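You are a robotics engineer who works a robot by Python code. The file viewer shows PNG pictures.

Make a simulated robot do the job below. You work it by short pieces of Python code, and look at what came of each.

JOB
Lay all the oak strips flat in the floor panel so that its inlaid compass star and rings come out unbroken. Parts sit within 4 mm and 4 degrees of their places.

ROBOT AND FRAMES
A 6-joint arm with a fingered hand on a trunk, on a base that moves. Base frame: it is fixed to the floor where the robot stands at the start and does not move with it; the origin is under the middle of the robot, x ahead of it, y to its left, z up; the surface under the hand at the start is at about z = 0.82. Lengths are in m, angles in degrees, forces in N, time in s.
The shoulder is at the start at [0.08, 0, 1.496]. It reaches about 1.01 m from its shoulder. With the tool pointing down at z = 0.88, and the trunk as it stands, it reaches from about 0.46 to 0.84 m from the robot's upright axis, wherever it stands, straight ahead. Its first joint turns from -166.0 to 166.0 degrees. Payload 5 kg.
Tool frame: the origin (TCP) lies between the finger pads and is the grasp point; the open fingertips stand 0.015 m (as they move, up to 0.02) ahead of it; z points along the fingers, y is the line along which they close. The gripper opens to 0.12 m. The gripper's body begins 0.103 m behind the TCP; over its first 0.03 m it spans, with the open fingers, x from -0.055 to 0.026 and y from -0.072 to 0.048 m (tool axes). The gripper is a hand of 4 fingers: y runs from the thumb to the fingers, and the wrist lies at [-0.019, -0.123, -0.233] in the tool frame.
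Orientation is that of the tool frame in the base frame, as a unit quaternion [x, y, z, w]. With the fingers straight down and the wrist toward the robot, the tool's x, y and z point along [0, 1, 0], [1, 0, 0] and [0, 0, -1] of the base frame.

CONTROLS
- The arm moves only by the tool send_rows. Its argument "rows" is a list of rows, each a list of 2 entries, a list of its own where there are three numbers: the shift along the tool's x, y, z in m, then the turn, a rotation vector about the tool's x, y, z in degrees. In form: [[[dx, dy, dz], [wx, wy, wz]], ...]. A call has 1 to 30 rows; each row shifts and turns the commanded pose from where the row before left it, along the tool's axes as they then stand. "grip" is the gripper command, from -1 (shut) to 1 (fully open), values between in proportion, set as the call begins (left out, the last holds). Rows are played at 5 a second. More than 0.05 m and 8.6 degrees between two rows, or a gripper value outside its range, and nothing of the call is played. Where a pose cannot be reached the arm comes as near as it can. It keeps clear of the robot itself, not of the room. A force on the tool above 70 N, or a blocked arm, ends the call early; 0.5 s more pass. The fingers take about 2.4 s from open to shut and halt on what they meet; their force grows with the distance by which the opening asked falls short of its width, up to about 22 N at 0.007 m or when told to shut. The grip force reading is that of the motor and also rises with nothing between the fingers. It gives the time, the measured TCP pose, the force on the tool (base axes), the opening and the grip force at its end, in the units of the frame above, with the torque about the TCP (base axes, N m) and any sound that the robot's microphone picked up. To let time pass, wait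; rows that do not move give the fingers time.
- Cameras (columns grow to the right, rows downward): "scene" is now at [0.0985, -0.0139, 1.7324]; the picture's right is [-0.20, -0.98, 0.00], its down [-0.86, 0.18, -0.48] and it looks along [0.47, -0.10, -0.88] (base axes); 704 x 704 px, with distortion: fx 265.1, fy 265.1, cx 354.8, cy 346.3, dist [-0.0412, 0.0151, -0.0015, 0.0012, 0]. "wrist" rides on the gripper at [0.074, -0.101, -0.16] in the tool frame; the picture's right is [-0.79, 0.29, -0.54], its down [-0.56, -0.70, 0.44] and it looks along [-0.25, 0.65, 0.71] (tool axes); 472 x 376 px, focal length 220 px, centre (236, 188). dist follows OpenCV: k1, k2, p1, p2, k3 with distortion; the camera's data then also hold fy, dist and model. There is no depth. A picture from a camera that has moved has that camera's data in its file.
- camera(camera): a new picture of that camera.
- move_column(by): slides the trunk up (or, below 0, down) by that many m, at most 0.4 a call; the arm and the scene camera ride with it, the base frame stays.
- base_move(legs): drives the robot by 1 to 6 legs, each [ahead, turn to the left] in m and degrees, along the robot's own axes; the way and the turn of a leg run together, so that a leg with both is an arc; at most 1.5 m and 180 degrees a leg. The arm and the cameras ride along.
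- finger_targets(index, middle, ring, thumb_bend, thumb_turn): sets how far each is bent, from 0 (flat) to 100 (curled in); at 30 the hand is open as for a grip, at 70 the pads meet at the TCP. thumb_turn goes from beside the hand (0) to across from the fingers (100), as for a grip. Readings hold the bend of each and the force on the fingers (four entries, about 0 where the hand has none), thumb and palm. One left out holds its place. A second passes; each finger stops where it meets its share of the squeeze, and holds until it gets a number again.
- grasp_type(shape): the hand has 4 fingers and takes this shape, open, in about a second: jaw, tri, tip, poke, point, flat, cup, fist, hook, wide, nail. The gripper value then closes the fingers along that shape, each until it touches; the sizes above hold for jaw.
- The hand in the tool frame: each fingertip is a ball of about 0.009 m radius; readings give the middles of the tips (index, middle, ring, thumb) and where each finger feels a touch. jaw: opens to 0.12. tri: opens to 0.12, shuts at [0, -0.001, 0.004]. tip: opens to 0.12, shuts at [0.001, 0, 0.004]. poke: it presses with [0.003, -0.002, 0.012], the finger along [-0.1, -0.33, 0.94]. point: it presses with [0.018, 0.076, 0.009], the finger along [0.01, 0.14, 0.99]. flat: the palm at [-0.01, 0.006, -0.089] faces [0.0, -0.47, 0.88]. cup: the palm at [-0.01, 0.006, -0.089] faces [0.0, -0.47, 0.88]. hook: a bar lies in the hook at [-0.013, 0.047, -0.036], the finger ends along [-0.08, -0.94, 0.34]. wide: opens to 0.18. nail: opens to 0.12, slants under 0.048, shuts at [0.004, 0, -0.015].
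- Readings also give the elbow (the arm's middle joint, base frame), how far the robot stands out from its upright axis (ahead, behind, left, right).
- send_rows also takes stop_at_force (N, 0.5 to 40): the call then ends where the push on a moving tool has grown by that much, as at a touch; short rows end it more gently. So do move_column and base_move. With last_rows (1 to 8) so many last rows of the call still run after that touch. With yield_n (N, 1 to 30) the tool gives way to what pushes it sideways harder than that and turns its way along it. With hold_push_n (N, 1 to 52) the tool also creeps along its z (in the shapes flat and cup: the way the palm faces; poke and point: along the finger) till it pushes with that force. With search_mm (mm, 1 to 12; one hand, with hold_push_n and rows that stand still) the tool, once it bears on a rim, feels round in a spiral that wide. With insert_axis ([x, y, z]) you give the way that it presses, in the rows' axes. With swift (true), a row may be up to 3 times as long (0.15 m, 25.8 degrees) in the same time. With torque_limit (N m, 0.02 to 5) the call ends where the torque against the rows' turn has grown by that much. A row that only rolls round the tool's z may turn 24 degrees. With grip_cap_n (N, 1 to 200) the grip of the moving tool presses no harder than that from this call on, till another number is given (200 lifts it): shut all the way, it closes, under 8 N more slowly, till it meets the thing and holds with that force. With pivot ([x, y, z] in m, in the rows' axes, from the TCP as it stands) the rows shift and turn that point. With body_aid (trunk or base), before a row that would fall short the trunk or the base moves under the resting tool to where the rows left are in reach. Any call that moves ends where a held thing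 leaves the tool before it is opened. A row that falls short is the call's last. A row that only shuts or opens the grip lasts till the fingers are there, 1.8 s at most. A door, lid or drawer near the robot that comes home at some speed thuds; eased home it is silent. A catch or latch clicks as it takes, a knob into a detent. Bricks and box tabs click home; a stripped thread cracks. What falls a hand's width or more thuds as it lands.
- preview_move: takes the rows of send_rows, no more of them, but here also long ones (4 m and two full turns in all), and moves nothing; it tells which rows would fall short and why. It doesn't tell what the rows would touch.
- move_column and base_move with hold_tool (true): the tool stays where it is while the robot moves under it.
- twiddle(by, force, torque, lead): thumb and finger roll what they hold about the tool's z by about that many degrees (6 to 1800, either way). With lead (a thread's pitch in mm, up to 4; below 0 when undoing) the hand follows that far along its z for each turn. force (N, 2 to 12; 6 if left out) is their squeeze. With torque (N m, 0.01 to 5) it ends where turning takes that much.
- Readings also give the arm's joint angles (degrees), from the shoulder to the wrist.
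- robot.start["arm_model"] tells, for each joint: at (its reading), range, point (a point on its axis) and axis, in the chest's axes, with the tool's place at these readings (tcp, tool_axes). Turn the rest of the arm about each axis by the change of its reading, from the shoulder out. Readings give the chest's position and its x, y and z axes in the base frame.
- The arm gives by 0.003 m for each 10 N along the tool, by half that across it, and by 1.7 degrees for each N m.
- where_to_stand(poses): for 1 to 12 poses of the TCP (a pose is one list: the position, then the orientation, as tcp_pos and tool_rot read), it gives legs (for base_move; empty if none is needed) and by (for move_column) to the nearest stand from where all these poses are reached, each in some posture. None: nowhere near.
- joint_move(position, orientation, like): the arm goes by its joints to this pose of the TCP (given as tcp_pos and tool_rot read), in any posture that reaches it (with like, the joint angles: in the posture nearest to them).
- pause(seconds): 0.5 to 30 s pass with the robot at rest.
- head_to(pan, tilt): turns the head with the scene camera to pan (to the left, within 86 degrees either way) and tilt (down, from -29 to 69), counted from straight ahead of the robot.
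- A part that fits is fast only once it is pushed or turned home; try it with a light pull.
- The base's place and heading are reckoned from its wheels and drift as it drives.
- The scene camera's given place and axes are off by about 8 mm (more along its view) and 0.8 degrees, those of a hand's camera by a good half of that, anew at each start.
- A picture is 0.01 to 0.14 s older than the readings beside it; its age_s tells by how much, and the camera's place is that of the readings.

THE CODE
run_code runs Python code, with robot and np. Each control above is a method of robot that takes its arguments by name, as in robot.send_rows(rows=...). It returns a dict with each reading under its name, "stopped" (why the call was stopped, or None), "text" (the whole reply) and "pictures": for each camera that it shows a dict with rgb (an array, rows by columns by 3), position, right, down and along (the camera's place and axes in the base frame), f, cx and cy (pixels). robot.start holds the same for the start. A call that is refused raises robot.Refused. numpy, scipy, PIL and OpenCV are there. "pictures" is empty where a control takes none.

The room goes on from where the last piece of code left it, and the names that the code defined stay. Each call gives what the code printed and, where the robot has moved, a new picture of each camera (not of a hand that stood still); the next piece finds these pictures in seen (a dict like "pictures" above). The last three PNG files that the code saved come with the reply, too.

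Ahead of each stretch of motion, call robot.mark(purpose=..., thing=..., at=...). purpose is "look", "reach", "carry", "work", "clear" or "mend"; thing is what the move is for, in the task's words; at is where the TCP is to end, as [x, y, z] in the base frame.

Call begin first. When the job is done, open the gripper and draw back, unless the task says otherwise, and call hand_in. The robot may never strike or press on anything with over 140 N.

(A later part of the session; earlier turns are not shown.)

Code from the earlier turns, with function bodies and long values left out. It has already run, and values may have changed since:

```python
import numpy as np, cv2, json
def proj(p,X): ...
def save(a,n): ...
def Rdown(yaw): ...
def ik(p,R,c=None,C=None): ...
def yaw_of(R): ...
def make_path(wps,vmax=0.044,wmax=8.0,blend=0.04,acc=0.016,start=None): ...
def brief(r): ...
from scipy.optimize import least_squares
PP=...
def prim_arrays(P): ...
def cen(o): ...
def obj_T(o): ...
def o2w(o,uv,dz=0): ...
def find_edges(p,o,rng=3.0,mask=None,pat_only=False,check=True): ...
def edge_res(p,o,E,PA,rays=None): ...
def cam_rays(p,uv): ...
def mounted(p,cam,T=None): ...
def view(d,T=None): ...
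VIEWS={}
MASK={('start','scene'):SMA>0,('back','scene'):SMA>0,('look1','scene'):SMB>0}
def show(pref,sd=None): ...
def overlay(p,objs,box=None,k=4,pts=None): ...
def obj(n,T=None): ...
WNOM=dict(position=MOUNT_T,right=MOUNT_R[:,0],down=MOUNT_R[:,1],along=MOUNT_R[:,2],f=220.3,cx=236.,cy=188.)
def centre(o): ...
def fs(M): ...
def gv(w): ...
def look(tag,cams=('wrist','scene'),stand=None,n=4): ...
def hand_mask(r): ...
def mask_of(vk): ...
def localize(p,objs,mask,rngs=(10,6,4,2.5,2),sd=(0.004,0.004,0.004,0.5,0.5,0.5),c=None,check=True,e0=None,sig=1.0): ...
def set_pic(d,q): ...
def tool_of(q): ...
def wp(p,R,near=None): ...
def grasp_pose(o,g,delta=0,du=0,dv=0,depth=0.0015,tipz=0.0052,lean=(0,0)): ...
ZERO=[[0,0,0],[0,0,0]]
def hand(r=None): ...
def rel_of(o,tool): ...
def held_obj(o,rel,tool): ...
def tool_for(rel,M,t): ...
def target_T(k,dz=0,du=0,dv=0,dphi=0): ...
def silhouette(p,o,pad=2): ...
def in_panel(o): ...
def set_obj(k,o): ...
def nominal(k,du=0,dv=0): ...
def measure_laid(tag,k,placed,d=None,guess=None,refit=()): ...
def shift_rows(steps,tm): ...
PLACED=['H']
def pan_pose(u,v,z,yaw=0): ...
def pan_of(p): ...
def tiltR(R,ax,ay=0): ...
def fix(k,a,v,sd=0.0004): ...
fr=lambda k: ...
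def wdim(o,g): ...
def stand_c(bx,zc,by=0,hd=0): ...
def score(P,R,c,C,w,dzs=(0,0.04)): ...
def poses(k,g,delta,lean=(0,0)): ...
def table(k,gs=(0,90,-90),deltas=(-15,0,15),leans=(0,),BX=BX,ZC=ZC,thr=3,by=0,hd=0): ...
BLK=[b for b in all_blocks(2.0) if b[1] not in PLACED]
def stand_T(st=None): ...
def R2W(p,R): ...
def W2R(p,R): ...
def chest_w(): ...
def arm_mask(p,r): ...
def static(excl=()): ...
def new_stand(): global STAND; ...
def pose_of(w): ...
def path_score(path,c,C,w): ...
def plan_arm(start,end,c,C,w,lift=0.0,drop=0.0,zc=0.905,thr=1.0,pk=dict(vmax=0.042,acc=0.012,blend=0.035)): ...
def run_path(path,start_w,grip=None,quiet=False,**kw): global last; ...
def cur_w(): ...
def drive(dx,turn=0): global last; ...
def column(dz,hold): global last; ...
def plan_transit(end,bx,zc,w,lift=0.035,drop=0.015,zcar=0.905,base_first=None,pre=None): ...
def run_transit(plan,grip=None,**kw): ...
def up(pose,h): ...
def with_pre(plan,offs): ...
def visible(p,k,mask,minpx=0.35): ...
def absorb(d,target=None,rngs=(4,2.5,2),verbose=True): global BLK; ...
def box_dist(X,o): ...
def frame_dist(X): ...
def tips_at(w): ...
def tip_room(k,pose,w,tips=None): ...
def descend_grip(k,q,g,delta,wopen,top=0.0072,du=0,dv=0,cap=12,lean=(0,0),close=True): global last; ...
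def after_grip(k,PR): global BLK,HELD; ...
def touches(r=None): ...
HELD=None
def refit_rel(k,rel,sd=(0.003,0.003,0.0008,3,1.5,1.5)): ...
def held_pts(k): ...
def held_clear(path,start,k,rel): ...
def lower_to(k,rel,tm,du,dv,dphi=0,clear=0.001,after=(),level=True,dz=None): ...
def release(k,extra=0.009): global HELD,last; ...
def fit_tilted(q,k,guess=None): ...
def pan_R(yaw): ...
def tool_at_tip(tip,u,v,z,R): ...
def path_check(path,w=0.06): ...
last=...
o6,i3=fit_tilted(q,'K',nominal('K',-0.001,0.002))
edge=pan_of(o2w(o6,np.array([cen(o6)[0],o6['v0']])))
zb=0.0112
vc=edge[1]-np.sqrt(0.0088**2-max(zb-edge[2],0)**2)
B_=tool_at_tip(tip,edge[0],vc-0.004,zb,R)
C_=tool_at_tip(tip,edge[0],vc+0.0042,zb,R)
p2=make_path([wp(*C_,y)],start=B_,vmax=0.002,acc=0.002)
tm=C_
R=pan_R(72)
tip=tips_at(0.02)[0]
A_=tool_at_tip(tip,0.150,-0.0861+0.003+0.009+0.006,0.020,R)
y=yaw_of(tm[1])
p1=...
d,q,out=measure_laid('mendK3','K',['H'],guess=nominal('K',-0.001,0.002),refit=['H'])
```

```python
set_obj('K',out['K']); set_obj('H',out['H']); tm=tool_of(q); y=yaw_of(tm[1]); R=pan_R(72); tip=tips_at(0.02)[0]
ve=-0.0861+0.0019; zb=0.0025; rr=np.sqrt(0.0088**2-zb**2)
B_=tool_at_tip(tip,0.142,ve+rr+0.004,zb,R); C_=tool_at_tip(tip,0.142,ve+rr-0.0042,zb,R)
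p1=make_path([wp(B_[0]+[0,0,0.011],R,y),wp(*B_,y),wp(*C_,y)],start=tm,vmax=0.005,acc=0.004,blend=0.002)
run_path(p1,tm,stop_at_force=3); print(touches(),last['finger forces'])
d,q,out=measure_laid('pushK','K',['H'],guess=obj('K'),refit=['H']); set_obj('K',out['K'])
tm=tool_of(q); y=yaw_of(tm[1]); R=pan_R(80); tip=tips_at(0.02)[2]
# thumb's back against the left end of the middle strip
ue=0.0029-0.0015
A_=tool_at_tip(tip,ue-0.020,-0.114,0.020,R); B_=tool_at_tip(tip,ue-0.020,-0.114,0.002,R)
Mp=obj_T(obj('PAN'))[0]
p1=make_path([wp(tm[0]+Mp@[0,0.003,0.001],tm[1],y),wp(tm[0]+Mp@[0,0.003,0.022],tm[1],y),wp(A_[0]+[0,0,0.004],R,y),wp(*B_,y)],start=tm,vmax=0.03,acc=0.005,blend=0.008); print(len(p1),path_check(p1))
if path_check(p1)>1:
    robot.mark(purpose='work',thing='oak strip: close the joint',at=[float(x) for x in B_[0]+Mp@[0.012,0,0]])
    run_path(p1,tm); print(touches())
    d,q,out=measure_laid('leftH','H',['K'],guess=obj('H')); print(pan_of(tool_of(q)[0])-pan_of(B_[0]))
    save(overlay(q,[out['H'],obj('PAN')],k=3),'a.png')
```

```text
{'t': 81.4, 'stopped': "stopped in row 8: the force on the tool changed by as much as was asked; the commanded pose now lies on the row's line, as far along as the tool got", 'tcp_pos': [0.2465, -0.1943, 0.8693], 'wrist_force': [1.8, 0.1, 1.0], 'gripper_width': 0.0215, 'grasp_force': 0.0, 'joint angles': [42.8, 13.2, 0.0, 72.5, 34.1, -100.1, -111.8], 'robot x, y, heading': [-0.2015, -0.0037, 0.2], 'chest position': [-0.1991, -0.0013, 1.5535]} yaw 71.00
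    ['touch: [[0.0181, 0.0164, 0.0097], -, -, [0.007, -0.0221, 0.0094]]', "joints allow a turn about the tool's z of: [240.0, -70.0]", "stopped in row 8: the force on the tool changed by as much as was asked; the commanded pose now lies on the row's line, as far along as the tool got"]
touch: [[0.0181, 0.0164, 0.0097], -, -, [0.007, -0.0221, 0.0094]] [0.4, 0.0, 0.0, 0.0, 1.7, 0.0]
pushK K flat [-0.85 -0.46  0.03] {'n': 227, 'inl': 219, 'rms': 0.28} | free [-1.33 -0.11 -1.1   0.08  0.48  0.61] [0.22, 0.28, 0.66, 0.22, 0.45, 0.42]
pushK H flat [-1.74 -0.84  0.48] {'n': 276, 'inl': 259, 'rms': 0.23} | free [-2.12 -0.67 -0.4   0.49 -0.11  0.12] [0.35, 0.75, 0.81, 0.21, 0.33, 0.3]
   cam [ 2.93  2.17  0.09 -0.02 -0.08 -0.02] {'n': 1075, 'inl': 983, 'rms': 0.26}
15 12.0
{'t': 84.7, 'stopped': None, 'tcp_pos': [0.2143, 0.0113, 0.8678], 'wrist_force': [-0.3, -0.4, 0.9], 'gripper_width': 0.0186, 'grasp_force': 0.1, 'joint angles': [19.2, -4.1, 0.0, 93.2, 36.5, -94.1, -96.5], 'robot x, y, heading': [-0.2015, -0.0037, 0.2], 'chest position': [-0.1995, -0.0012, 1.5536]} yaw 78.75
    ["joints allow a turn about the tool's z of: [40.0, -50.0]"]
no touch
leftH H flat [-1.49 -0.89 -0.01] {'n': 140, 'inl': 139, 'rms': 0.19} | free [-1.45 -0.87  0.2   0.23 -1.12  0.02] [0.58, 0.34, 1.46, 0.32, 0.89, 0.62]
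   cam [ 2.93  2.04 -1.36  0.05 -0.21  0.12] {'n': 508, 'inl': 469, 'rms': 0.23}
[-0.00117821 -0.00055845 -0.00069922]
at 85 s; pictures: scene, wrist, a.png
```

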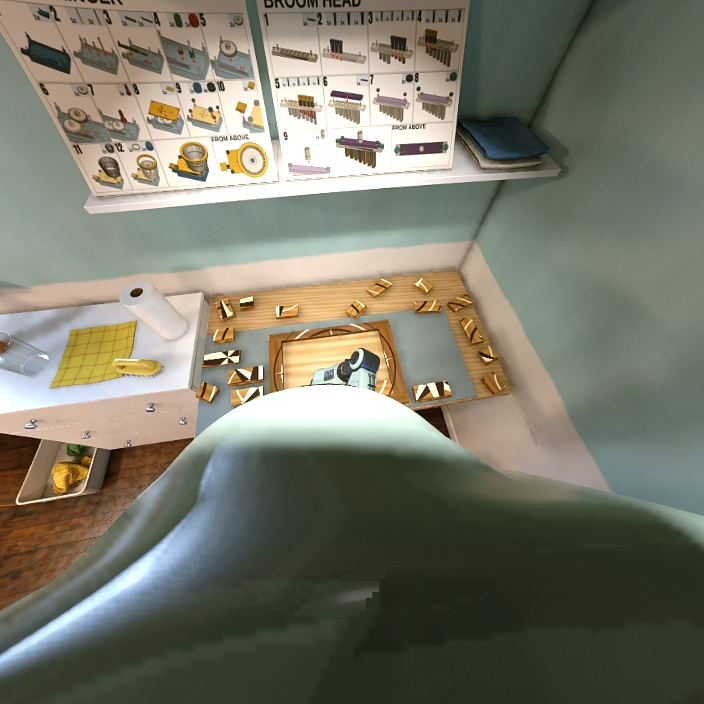

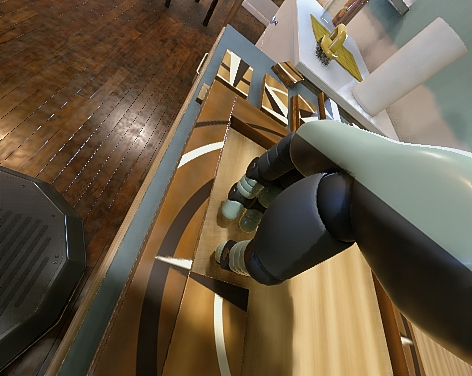

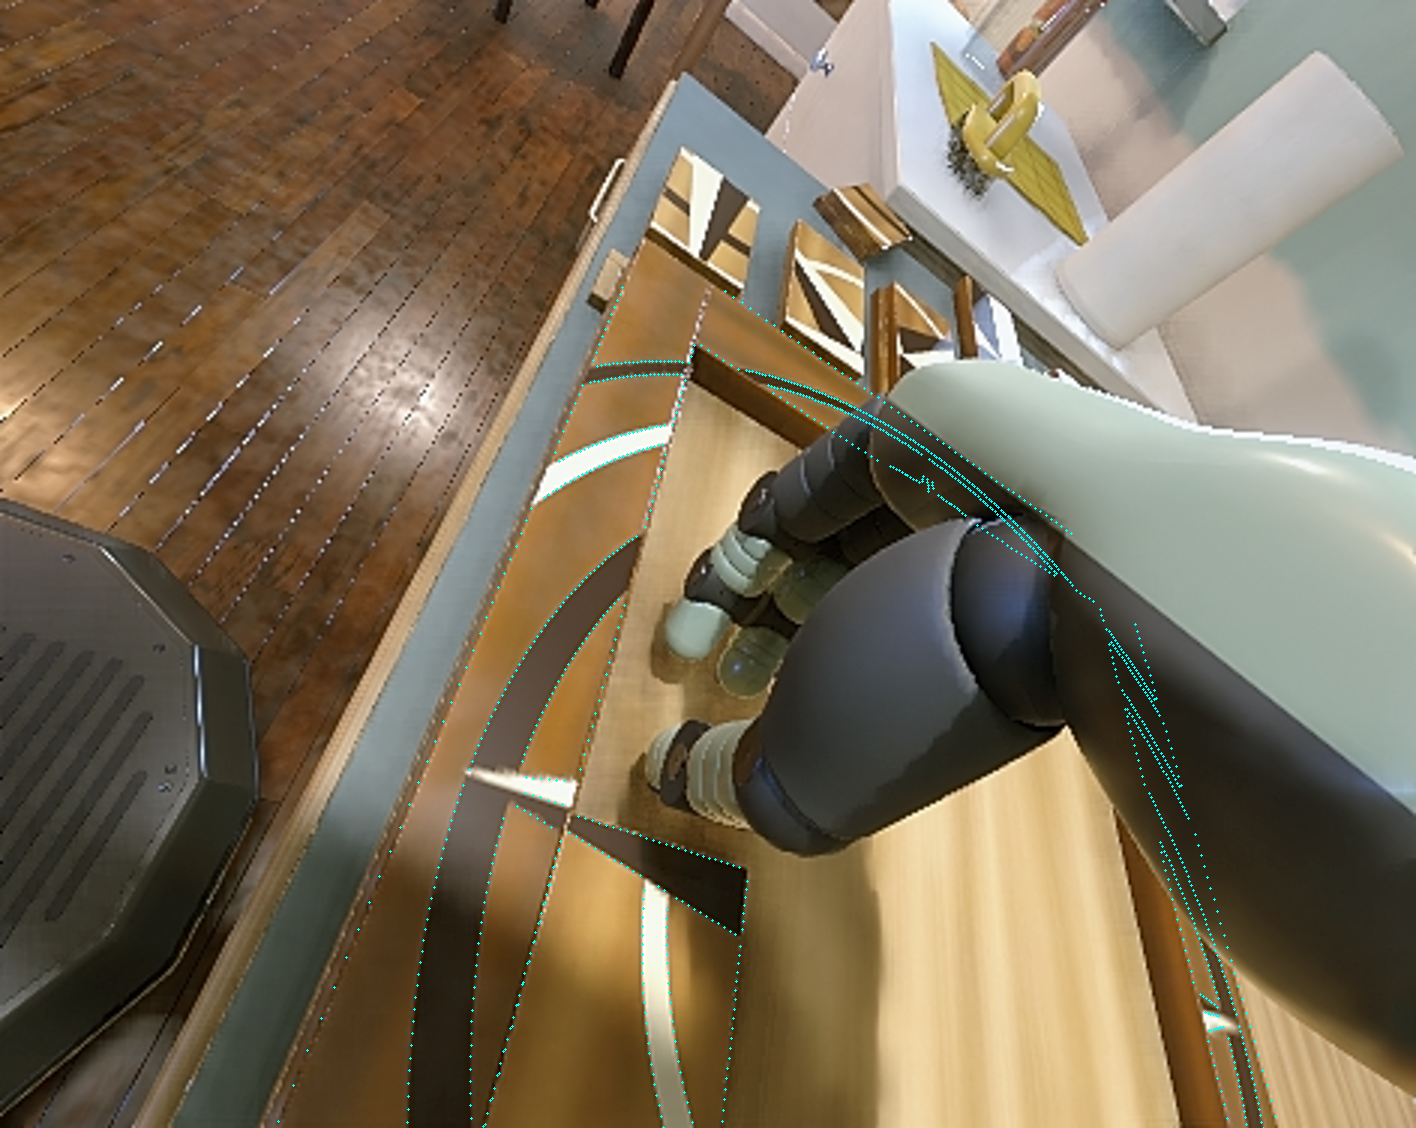

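```python
tm=tool_of(q)
last=robot.send_rows(rows=shift_rows([[0.003,0,0]]*2+[[0.0015,0,0]]*6,tm),stop_at_force=2.5); brief(last); print(last['finger forces'])
d,q,out=measure_laid('pushH2','H',[],guess=nominal('H',0.001,-0.0006)); set_obj('H',out['H']); print(pan_of(tool_of(q)[0])-pan_of(tm[0]))
```

```text
{'t': 86.6, 'stopped': None, 'tcp_pos': [0.2138, -0.0053, 0.8679], 'wrist_force': [0.4, 0.7, 1.0], 'gripper_width': 0.0224, 'grasp_force': 0.1, 'joint angles': [21.5, -3.3, 0.0, 92.3, 36.4, -95.4, -98.4], 'robot x, y, heading': [-0.2015, -0.0037, 0.2], 'chest position': [-0.1995, -0.0012, 1.5536]} yaw 78.75
    ['touch: [-, -, -, [-0.0009, -0.0267, 0.0075]]', "joints allow a turn about the tool's z of: [40.0, -50.0]"]
[0.0, 0.1, 0.0, 0.1, 1.3, 0.1]
pushH2 H flat [ 0.11 -0.81 -0.01] {'n': 135, 'inl': 135, 'rms': 0.21} | free [-0.13 -0.5  -0.61  0.09 -0.62 -0.12] [0.44, 0.35, 1.15, 0.39, 0.73, 0.7]
   cam [ 3.03  2.71 -1.5   0.04 -0.04 -0.05] {'n': 539, 'inl': 504, 'rms': 0.2}
[ 0.01501877  0.00090369 -0.00014089]
at 87 s; pictures: scene, wrist
```

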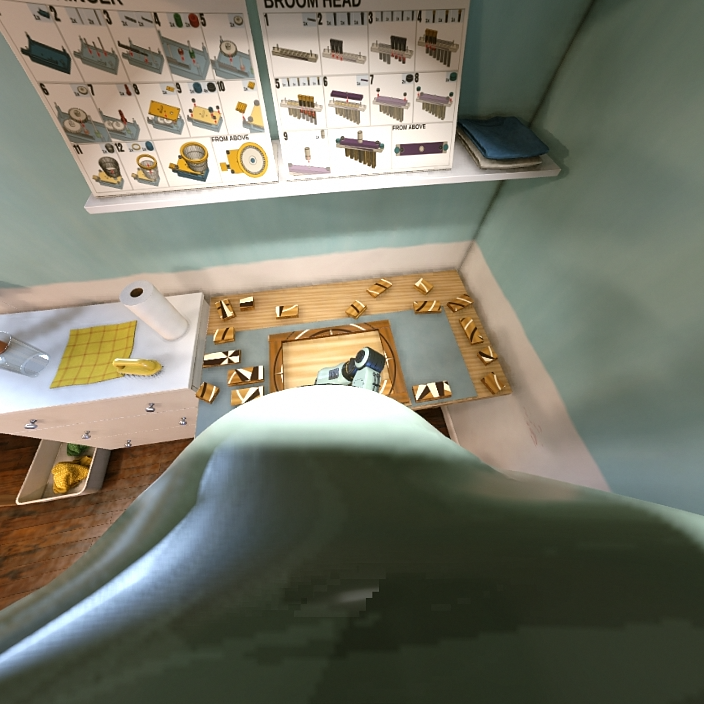

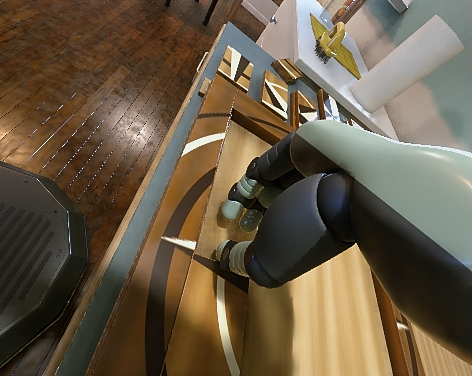

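```python
tm=tool_of(q)
last=robot.send_rows(rows=shift_rows([[0.001,0,0]]*2,tm),stop_at_force=3); brief(last); print(last['finger forces'])
d,q,out=measure_laid('pushH3','H',[],guess=nominal('H',0.001,-0.0006)); set_obj('H',out['H']); print(pan_of(tool_of(q)[0])-pan_of(tm[0]))
for bx in(-0.15,-0.12,-0.1,-0.05):
    a,b=poses('Q',0,0); print(bx,round(score(*a,*stand_c(bx,1.34),0.082),1),ik(*a,*stand_c(bx,1.34)).round(0))
print(round(score(*b,*stand_c(-0.2,1.34),0.082,(0,0.03)),1),round(score(*b,*stand_c(-0.207,1.33),0.082,(0,0.03)),1))
```

```text
{'t': 87.5, 'stopped': None, 'tcp_pos': [0.2149, -0.0073, 0.8671], 'wrist_force': [-0.1, 3.2, 2.5], 'gripper_width': 0.0192, 'grasp_force': 0.1, 'joint angles': [21.8, -3.2, 0.0, 92.2, 36.3, -95.5, -98.7], 'robot x, y, heading': [-0.2015, -0.0037, 0.2], 'chest position': [-0.2003, 0.0003, 1.5545]} yaw 78.75
    ['touch: [-, -, -, [-0.0009, -0.0279, 0.0078]]', "joints allow a turn about the tool's z of: [40.0, -50.0]"]
[0.1, 0.0, 0.1, 0.1, 3.3, 0.0]
pushH3 H flat [ 1.49 -0.71 -0.05] {'n': 138, 'inl': 137, 'rms': 0.17} | free [ 1.22 -0.4  -0.68 -0.03 -0.45 -0.18] [0.43, 0.33, 1.11, 0.38, 0.71, 0.68]
   cam [ 4.41  1.66 -1.26  0.08 -0.1  -0.15] {'n': 551, 'inl': 519, 'rms': 0.2}
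[2.03040163e-03 9.62854035e-05 1.24181906e-05]
-0.15 10.9 [ 49.  49.   0.  44. -24. -64.  43.]
-0.12 15.3 [ 51.  44.   0.  53. -22. -67.  39.]
-0.1 17.8 [ 52.  42.   0.  58. -21. -69.  37.]
-0.05 22.7 [ 56.  37.   0.  67. -19. -72.  31.]
1.8 1.6
at 87 s; pictures: scene, wrist
```

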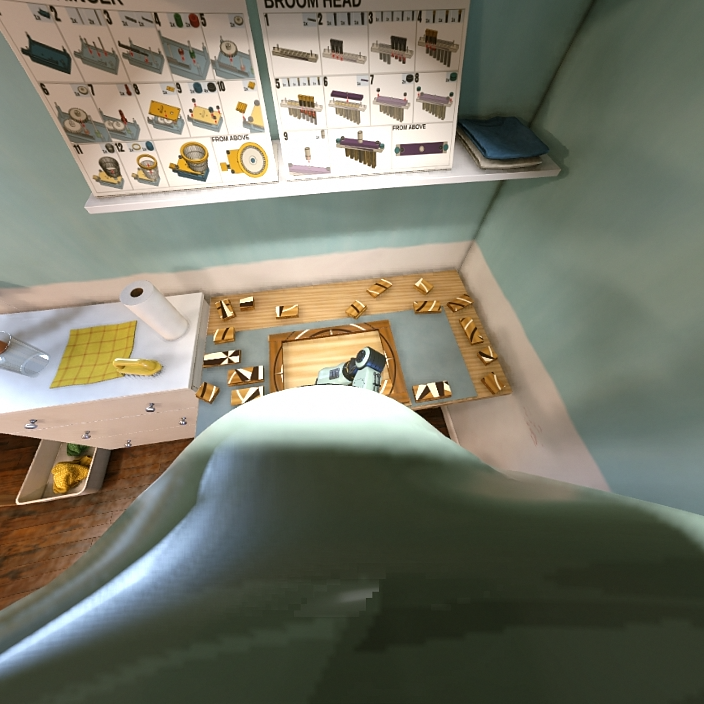

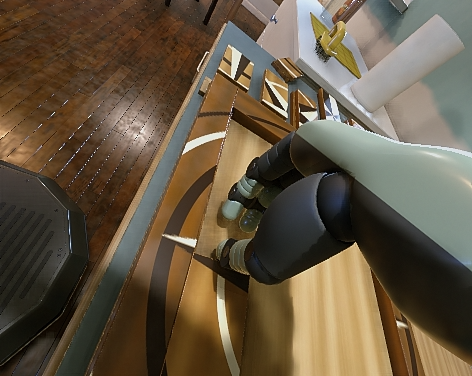

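```python
set_obj('K',nominal('K',0.0005,-0.0005))
c,C=chest_w(); print(c)
for de in(-8,-4,0,4,8):
    o=obj('Q'); a=grasp_pose(o,0,de,depth=0.003); b=tool_for(rel_of(o,a),*target_T('Q',0.013,0,0.003))
    print(de,[(zc,round(score(*a,np.r_[c[:2],zc],C,0.082,(0,0.04)),1),round(score(*b,np.r_[c[:2],zc],C,0.082,(0,0.02)),1)) for zc in(1.35,1.34,1.33,1.32)])
```

```text
[-2.01675930e-01 -1.43041555e-04  1.55450000e+00]
-8 [(1.35, -99, np.float64(4.7)), (1.34, -99, np.float64(4.3)), (1.33, -99, np.float64(3.2)), (1.32, -99, np.float64(2.1))]
-4 [(1.35, -99, np.float64(3.6)), (1.34, -99, np.float64(3.8)), (1.33, -99, np.float64(2.7)), (1.32, -99, np.float64(1.6))]
0 [(1.35, -99, np.float64(2.7)), (1.34, -99, np.float64(3.5)), (1.33, -99, np.float64(2.4)), (1.32, np.float64(-2.7), np.float64(1.3))]
4 [(1.35, -99, np.float64(2.2)), (1.34, -99, np.float64(3.3)), (1.33, np.float64(-1.6), np.float64(2.1)), (1.32, np.float64(1.4), np.float64(1.0))]
8 [(1.35, -99, np.float64(1.9)), (1.34, np.float64(-1.7), np.float64(3.2)), (1.33, np.float64(1.4), np.float64(2.0)), (1.32, np.float64(3.4), np.float64(0.9))]
at 87 s; pictures: none, as the robot has not moved
```

```python
a=grasp_pose(obj('Q'),0,0,depth=0.003)
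plan,sc,how=plan_transit(up(a,0.04),-0.135,1.345,0.082,lift=0.04); print(sc,how)
print(np.round([x[0] for x in plan[0][1]],3)[::2])
```

```text
15.432954402003858 (0.8, 0, ('col', 'base'), (0, 0, 0.5), (0, 0, 0.5), array([ 0.31 , -0.505,  0.905]), -53)
[[ 0.214 -0.008  0.874]
 [ 0.217 -0.028  0.907]
 [ 0.229 -0.086  0.907]
 [ 0.24  -0.145  0.907]
 [ 0.251 -0.204  0.906]
 [ 0.263 -0.262  0.906]
 [ 0.274 -0.321  0.906]
 [ 0.285 -0.379  0.906]
 [ 0.297 -0.438  0.905]
 [ 0.306 -0.488  0.905]
 [ 0.31  -0.505  0.905]]
at 87 s; pictures: none, as the robot has not moved
```

```python
def hover_look(k):
    d,=look('pre'+k+str(len(VIEWS)),('wrist',)); q=absorb(d); show((k,))
    save(overlay(q,[obj(n) for n in static()+['PAN'] if visible(q,n,None,0.2)],k=3),'a.png'); return q
robot.mark(purpose='reach',thing='oak strip for the left end of the near row',at=[float(x) for x in a[0]])
run_transit(with_pre(plan,[(0,0.003,0.001),(0,0.004,0.006)]),grip=gv(0.08)); hand()
q=hover_look('Q'); print(tip_room('Q',grasp_pose(obj('Q'),0,0,dv=0.002,depth=0.003),0.08))
```

```text
{'t': 96.0, 'stopped': None, 'tcp_pos': [0.3103, -0.5073, 0.9043], 'wrist_force': [-0.9, 1.1, -0.4], 'gripper_width': 0.0799, 'grasp_force': 0.0, 'joint angles': [51.1, 27.9, 0.0, 91.2, -1.5, -82.1, 2.4], 'robot x, y, heading': [-0.2015, -0.0037, 0.2], 'chest position': [-0.1992, -0.0017, 1.3469]} yaw -53.64
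{'t': 97.1, 'stopped': None, 'tcp_pos': [0.3733, -0.5061, 0.9052], 'wrist_force': [0.0, 0.6, 0.6], 'gripper_width': 0.0799, 'grasp_force': 0.1, 'joint angles': [51.1, 28.0, 0.0, 91.0, -1.6, -82.2, 2.5], 'robot x, y, heading': [-0.1356, -0.0015, 0.0], 'chest position': [-0.1366, -0.0006, 1.3477]} yaw -53.53
st3 drift [-0.07  0.11  0.05] {'n': 4573, 'inl': 4342, 'rms': 0.23} base [-1.3670e-01 -9.0000e-04  1.3477e+00] hd 0.25
{'t': 99.1, 'stopped': None, 'tcp_pos': [0.4028, -0.6295, 0.8815], 'wrist_force': [-0.3, -0.8, 0.9], 'gripper_width': 0.0799, 'grasp_force': 0.0, 'joint angles': [50.0, 47.0, 0.0, 52.2, -22.8, -69.9, 39.0], 'robot x, y, heading': [-0.1355, -0.0015, 0.0], 'chest position': [-0.1337, 0.0008, 1.3475]} yaw -86.56
    ["joints allow a turn about the tool's z of: [30.0, -70.0]"]
w 0.0799 F 0.0 [0.0, 0.0, 0.1, 0.1, 0.0, 0.1] tips [[0.0114, 0.0487, 0.0048], [-0.0104, 0.0491, 0.0036], [-0.0333, -0.008, -0.0647], [0.0008, -0.0499, 0.0037]] force [-0.3, -0.8, 0.9]
cam [-1.5  2.9 -1. ] {'Q': (205, 0.15, [1.0, -1.3, 0.0]), 'R': (67, 0.17, [0.1, -0.6, -0.0]), 'S': (126, 0.13, [0.7, -0.1, 0.0]), 'P': (278, 0.28, [-0.2, -1.3, 0.0])}
('Q',) x=0.4035 y=-0.6284 phi=-86.7580 u0=-0.1997 u1=-0.0716 v0=-0.1423 v1=-0.0861 dz=-0.0000 tu=-0.0001 tv=0.0001
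{'Q': [9.0, 9.0, 10.4]}
at 99 s; pictures: scene, wrist, a.png
```

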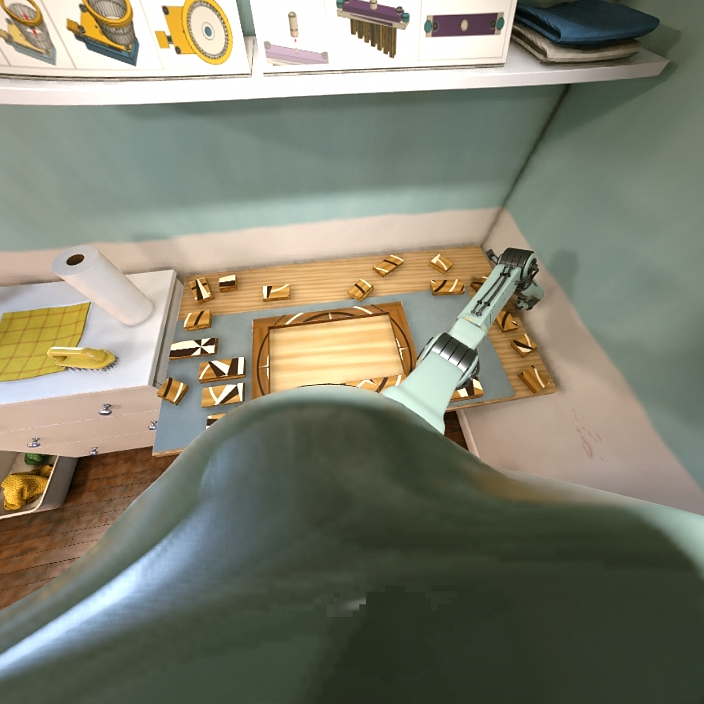

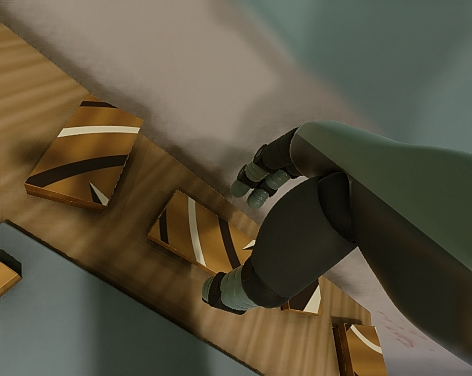

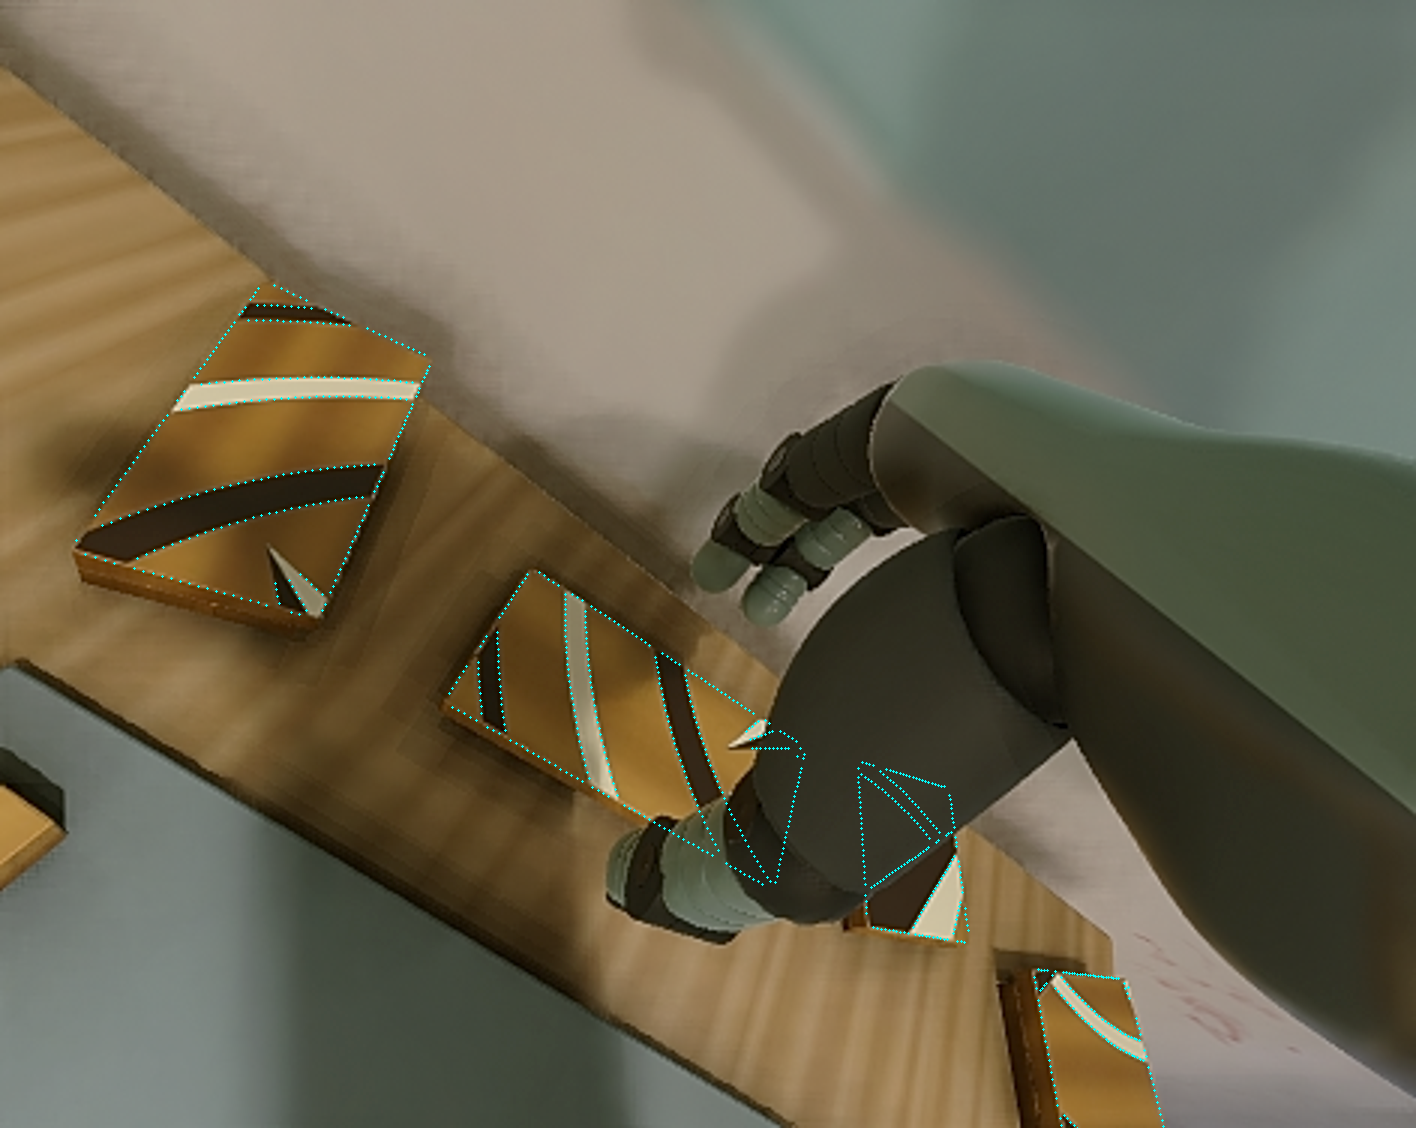

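```python
def descend_grip(k,q,g,delta,wopen=None,top=0.002,du=0,dv=0,cap=12,lean=(0,0),dy=0.002):
    global last
    tm=tool_of(q); P,R=grasp_pose(obj(k),g,delta,du,dv,depth=0.0052-top,lean=lean); P=P+R[:,1]*dy; h=tm[0][2]-P[2]
    y=yaw_of(tm[1]); path=make_path([wp(P+[0,0,h*0.55],R,y),wp(P,R,y)],start=tm,vmax=0.005,acc=0.004,blend=0.006)
    run_path(path,tm,grip=gv(wopen) if wopen else None,quiet=True,stop_at_force=5)
    if last['stopped']: raise RuntimeError('touched on the way down')
    last=robot.send_rows(rows=[ZERO],grip=-1,grip_cap_n=cap)
    if last['finger forces'][4]<cap*0.55: last=robot.send_rows(rows=[ZERO]*2)
    hand(); print(touches())
    return P,R
PR=descend_grip('Q',q,0,0); REL=after_grip('Q',PR)
```

```text
w 0.0506 F 12.0 [6.1, 5.9, 0.0, 0.1, 11.3, 0.0] tips [[0.0107, 0.0332, 0.0048], [-0.0113, 0.0338, 0.0047], [-0.0322, -0.0077, -0.0718], [0.0003, -0.0376, 0.003]] force [-0.3, 0.3, -0.1]
touch: [[0.0121, 0.026, 0.005], [-0.009, 0.0287, 0.0106], -, [0.0004, -0.0305, 0.0034]]
arm error [ 0.3 -0.9  0.1] {'n': 521, 'inl': 468, 'rms': 0.25} | strip moved [0.5 1.4 2.8] -0.6 {'n': 104, 'inl': 101, 'rms': 0.27, 'sd': [0.23, 1.01, 1.3, 0.45, 0.99, 0.63]} in tool [ 0.27 -4.34 -0.71]
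at 103 s; pictures: scene, wrist, a.png
```

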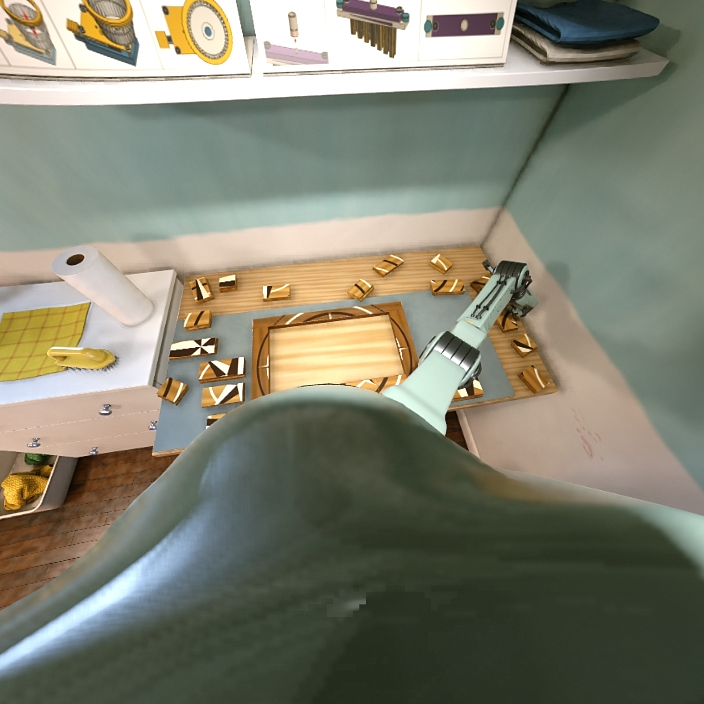

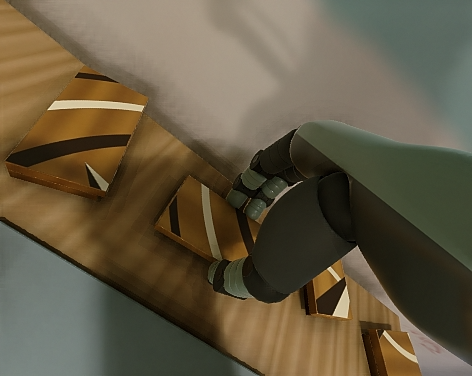

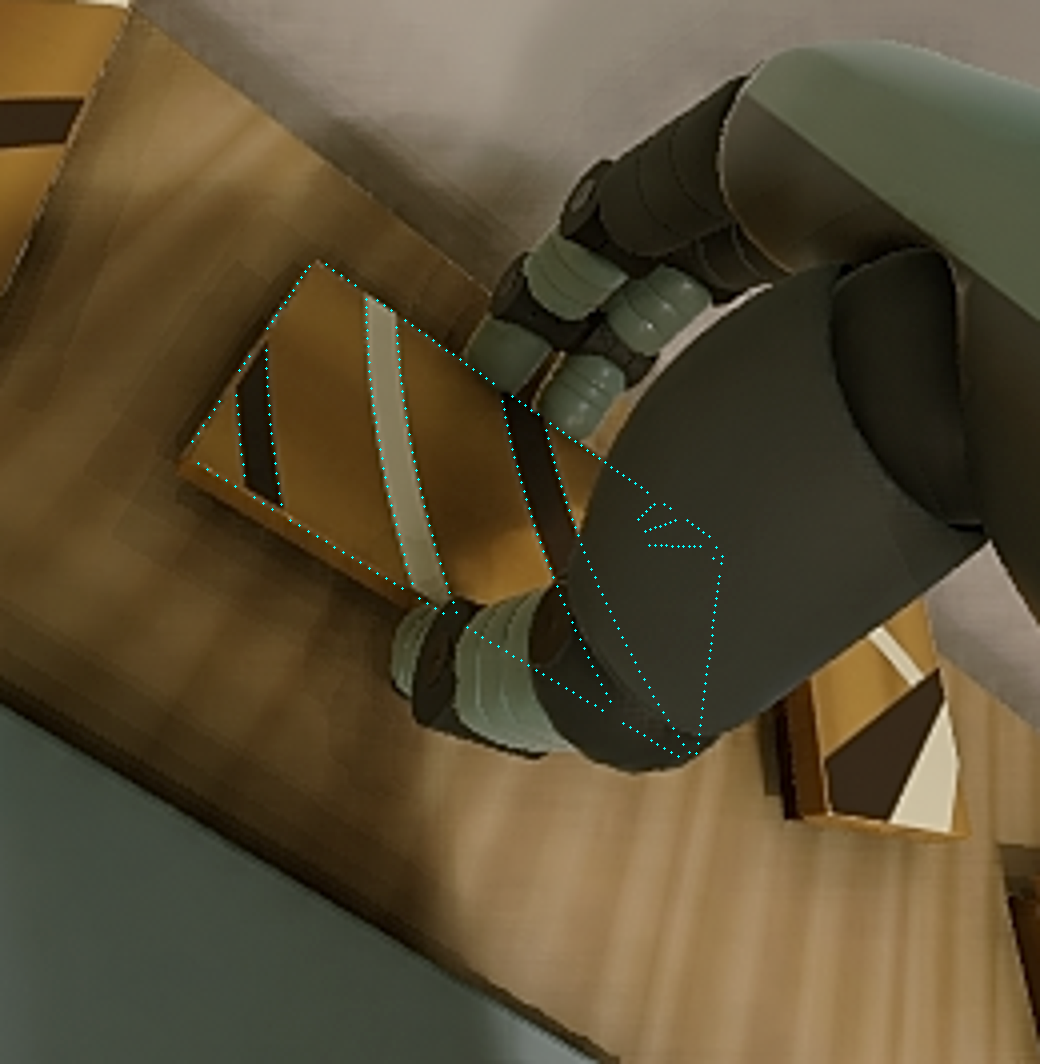

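```python
def fit6(p,o,mask,rngs=(5,3,2,1.5),sd=(0.004,0.004,0.002,3,2,2),pw=1.2):
    o=dict(o); o.setdefault('ref',cen(o)); PA=prim_arrays(PP); tl=o.get('tilt',(0,0)); x0=np.array([o['x'],o['y'],o['z'],o['phi'],tl[0],tl[1]]); S=np.array(sd); x=np.zeros(6)
    def mko(x):
        v=x0+x*S; oo=dict(o); oo.update(x=v[0],y=v[1],z=v[2],phi=v[3],tilt=(v[4],v[5])); return oo
    for it,rg in enumerate(rngs):
        E=find_edges(p,mko(x),rg,mask)
        if len(E)<12: return mko(x),dict(n=len(E),rms=9,inl=0)
        ry=cam_rays(p,E[:,:2]); f=lambda x:np.r_[edge_res(p,mko(x),E,PA,ry)*E[:,3],np.tile(x*pw/15,225)]
        r=least_squares(f,x,loss='cauchy' if it else 'soft_l1',f_scale=max(0.4,rg/6)); x=r.x; e=r.fun[:len(E)]/E[:,3]
    return mko(x),dict(n=len(E),inl=int((np.abs(e)<0.8).sum()),rms=round(float(np.median(np.abs(e))*1.48),2))
def touch_mid(r=None):
    import re
    L=re.findall(r'\[(-?[\d.e-]+), (-?[\d.e-]+), (-?[\d.e-]+)\]',touches(r)); L=np.array(L,float)
    return L
def after_grip(k,PR,d=None):
    global HELD,BLK
    d=d or look('grip'+k+str(len(VIEWS)),('wrist',))[0]; vk=(d['tag'],'wrist'); m=mask_of(vk); p=view(d)
    ks=[n for n in static(PLACED+[k]) if visible(p,n,m)]+['PAN']
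    q,e,info=localize(p,[obj(n) for n in ks],m|silhouette(p,obj(k),3),rngs=(5,3,2),sd=(0.002,0.002,0.001,0.12,0.12,0.3)); tm=tool_of(q)
    o,i2=fit6(q,obj(k),m,rngs=(7,4,2.5,1.5),sd=(0.006,0.006,0.0003,4,0.7,0.4)); rel=rel_of(o,tm); HELD=k; BLK=[b for b in BLK if b[1]!=k]
    print('arm error',((tm[0]-PR[0])*1e3).round(1),info,'| strip moved',((centre(o)-centre(obj(k)))*1e3).round(1),round(o['phi']-obj(k)['phi'],1),np.round(o['tilt'],1),i2,'in tool',((rel[0][:,:2]@cen(o)+rel[1])*1e3).round(2))
    save(overlay(q,[o],box=(110,370,110,376),k=4),'a.png')
    return rel
REL=after_grip('Q',PR,d=list(VIEWS.values())[-1])
end=tool_for(REL,*target_T('Q',0.028,0.0012,0.003)); end=(end[0],Rdown(yaw_of(end[1])))
plan,sc,how=plan_transit(end,-0.205,None,0.07,lift=0.07); print(sc,how,held_clear(plan[0][1],plan[0][2],'Q',REL))
```

```text
arm error [ 0.3 -0.9  0.1] {'n': 521, 'inl': 468, 'rms': 0.25} | strip moved [-0.  -0.7  0. ] -0.4 [0. 0.] {'n': 104, 'inl': 91, 'rms': 0.26} in tool [-0.34 -2.24  2.03]
3.0244462595882453 (1, 0, ('col', 'base'), (0, 0, 0.5), (0, 0, 0.5), array([0.289, 0.106, 0.906]), -1) [25. 25. 31. 51. 63. 70. 74. 83. 61. 31. 29. 28. 28. 28. 27. 37. 42. 40.
 38. 37. 33. 26. 25.]
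at 103 s; pictures: a.png
```

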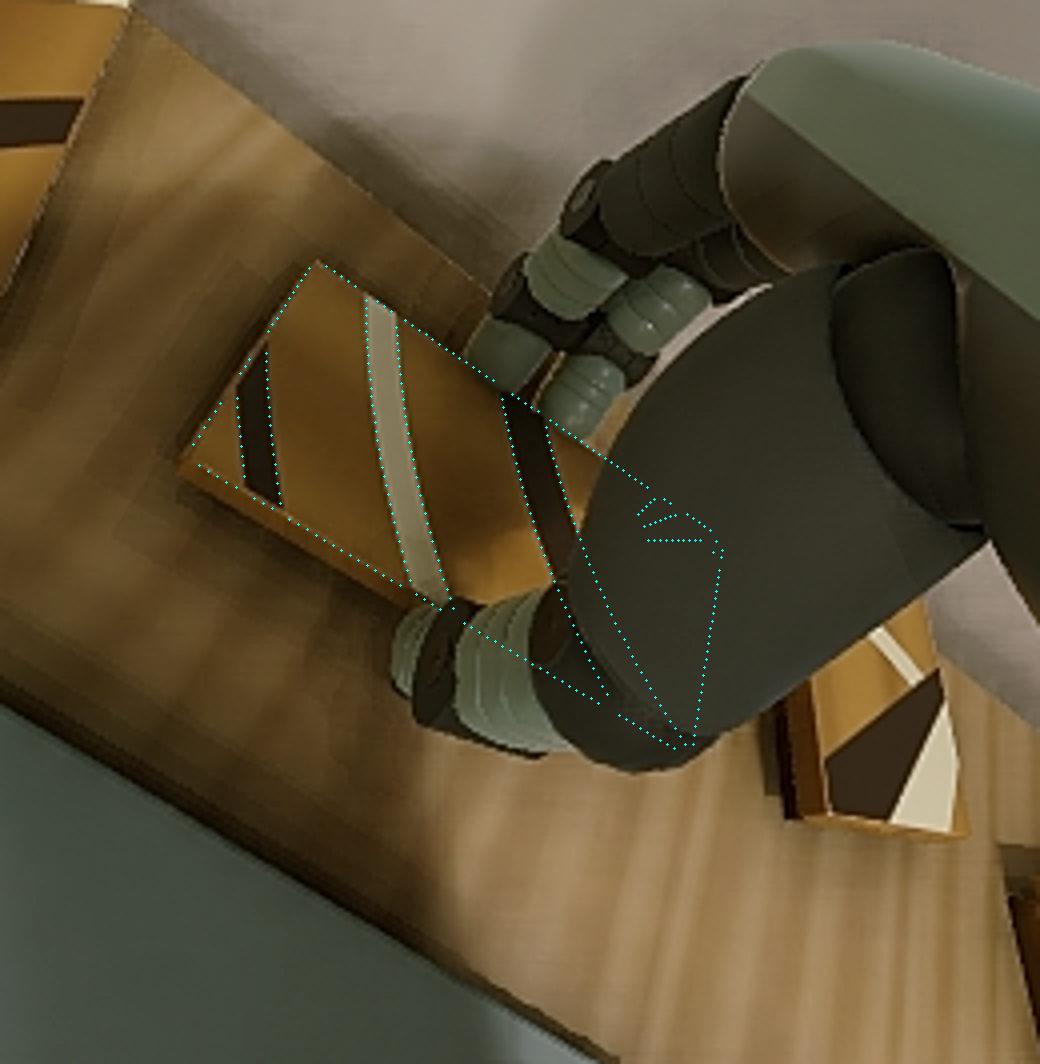

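```python
def measure_held(tag,k,rel,placed,prior=(0.004,0.004,0.0005,3,1.0,1.5),d=None,rngs=(8,5,3,2)):
    d=d or look(tag+str(len(VIEWS)),('wrist',))[0]; vk=(d['tag'],'wrist'); p=view(d); hm=hand_mask(d['r'])
    oh=held_obj(obj(k),rel,tool_of(p)); oh,i2=fit6(p,oh,hm,sd=prior); rel2=rel_of(oh,tool_of(p))
    mk_=hm|silhouette(p,oh,3); MASK[vk]=mk_
    q,e,i1=localize(p,[obj('PAN')]+[obj(n) for n in placed],mk_,rngs=rngs,sd=(0.003,0.003,0.001,0.12,0.12,0.3)); set_pic(d,q)
    tm=tool_of(q); oh=held_obj(obj(k),rel2,tm)
    print(tag,'cam',(e*[1e3,1e3,1e3,1,1,1]).round(2),i1,'| held',i2,'\n   in tool',((rel2[0][:,:2]@cen(oh)+rel2[1])*1e3).round(2),'off place (du dv dz dphi tu tv)',in_panel(oh))
    return d,q,tm,rel2,oh
robot.mark(purpose='carry',thing='oak strip for the left end of the near row',at=[float(x) for x in end[0]])
run_transit(plan); hand(); print(touches())
d,q,tm,REL2,oh=measure_held('overQ','Q',REL,PLACED)
save(overlay(q,[oh,obj('PAN'),obj('H')],k=3),'a.png')
```

```text
{'t': 109.4, 'stopped': None, 'tcp_pos': [0.2246, 0.1046, 0.9032], 'wrist_force': [0.2, -0.4, -1.4], 'gripper_width': 0.0499, 'grasp_force': 11.8, 'joint angles': [-21.2, -11.1, 0.0, 142.8, -13.4, -96.4, 16.6], 'robot x, y, heading': [-0.2057, -0.0018, 0.2], 'chest position': [-0.2013, -0.0002, 1.3469]} yaw -0.89
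    ['touch: [[0.0116, 0.0262, 0.0051], [-0.0078, 0.0297, 0.0098], -, [-0.0002, -0.03, 0.0039]]']
st4 drift [-0.84 -0.16  0.05] {'n': 5166, 'inl': 4903, 'rms': 0.23} base [-2.0210e-01 -8.0000e-04  1.3469e+00] hd 0.29
{'t': 110.4, 'stopped': None, 'tcp_pos': [0.2173, 0.1078, 0.8923], 'wrist_force': [0.0, 0.2, -0.6], 'gripper_width': 0.0498, 'grasp_force': 12.1, 'joint angles': [-22.3, -13.1, 0.0, 142.0, -14.0, -94.0, 18.0], 'robot x, y, heading': [-0.2058, -0.0018, 0.2], 'chest position': [-0.2026, -0.0015, 1.3473]} yaw -0.97
    ['touch: [[0.0115, 0.0263, 0.0056], [-0.0081, 0.0296, 0.0112], -, [-0.0007, -0.0304, 0.004]]', "joints allow a turn about the tool's z of: [40.0, -70.0]"]
w 0.0498 F 12.1 [5.6, 5.7, 0.0, 0.0, 11.2, 0.0] tips [[0.0112, 0.0326, 0.0046], [-0.012, 0.0331, 0.0047], [-0.033, -0.0048, -0.0776], [0.0008, -0.0382, 0.0041]] force [0.0, 0.2, -0.6]
touch: [[0.0115, 0.0263, 0.0056], [-0.0081, 0.0296, 0.0112], -, [-0.0007, -0.0304, 0.004]]
overQ cam [-0.84 -1.04  1.36  0.07  0.06 -0.05] {'n': 1293, 'inl': 1217, 'rms': 0.25} | held {'n': 158, 'inl': 157, 'rms': 0.19} 
   in tool [ 0.28 -2.72  2.11] off place (du dv dz dphi tu tv) [ 4.800e-01 -2.000e-02  2.896e+01 -4.600e-01 -4.000e-01  2.300e-01]
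at 110 s; pictures: scene, wrist, a.png
```

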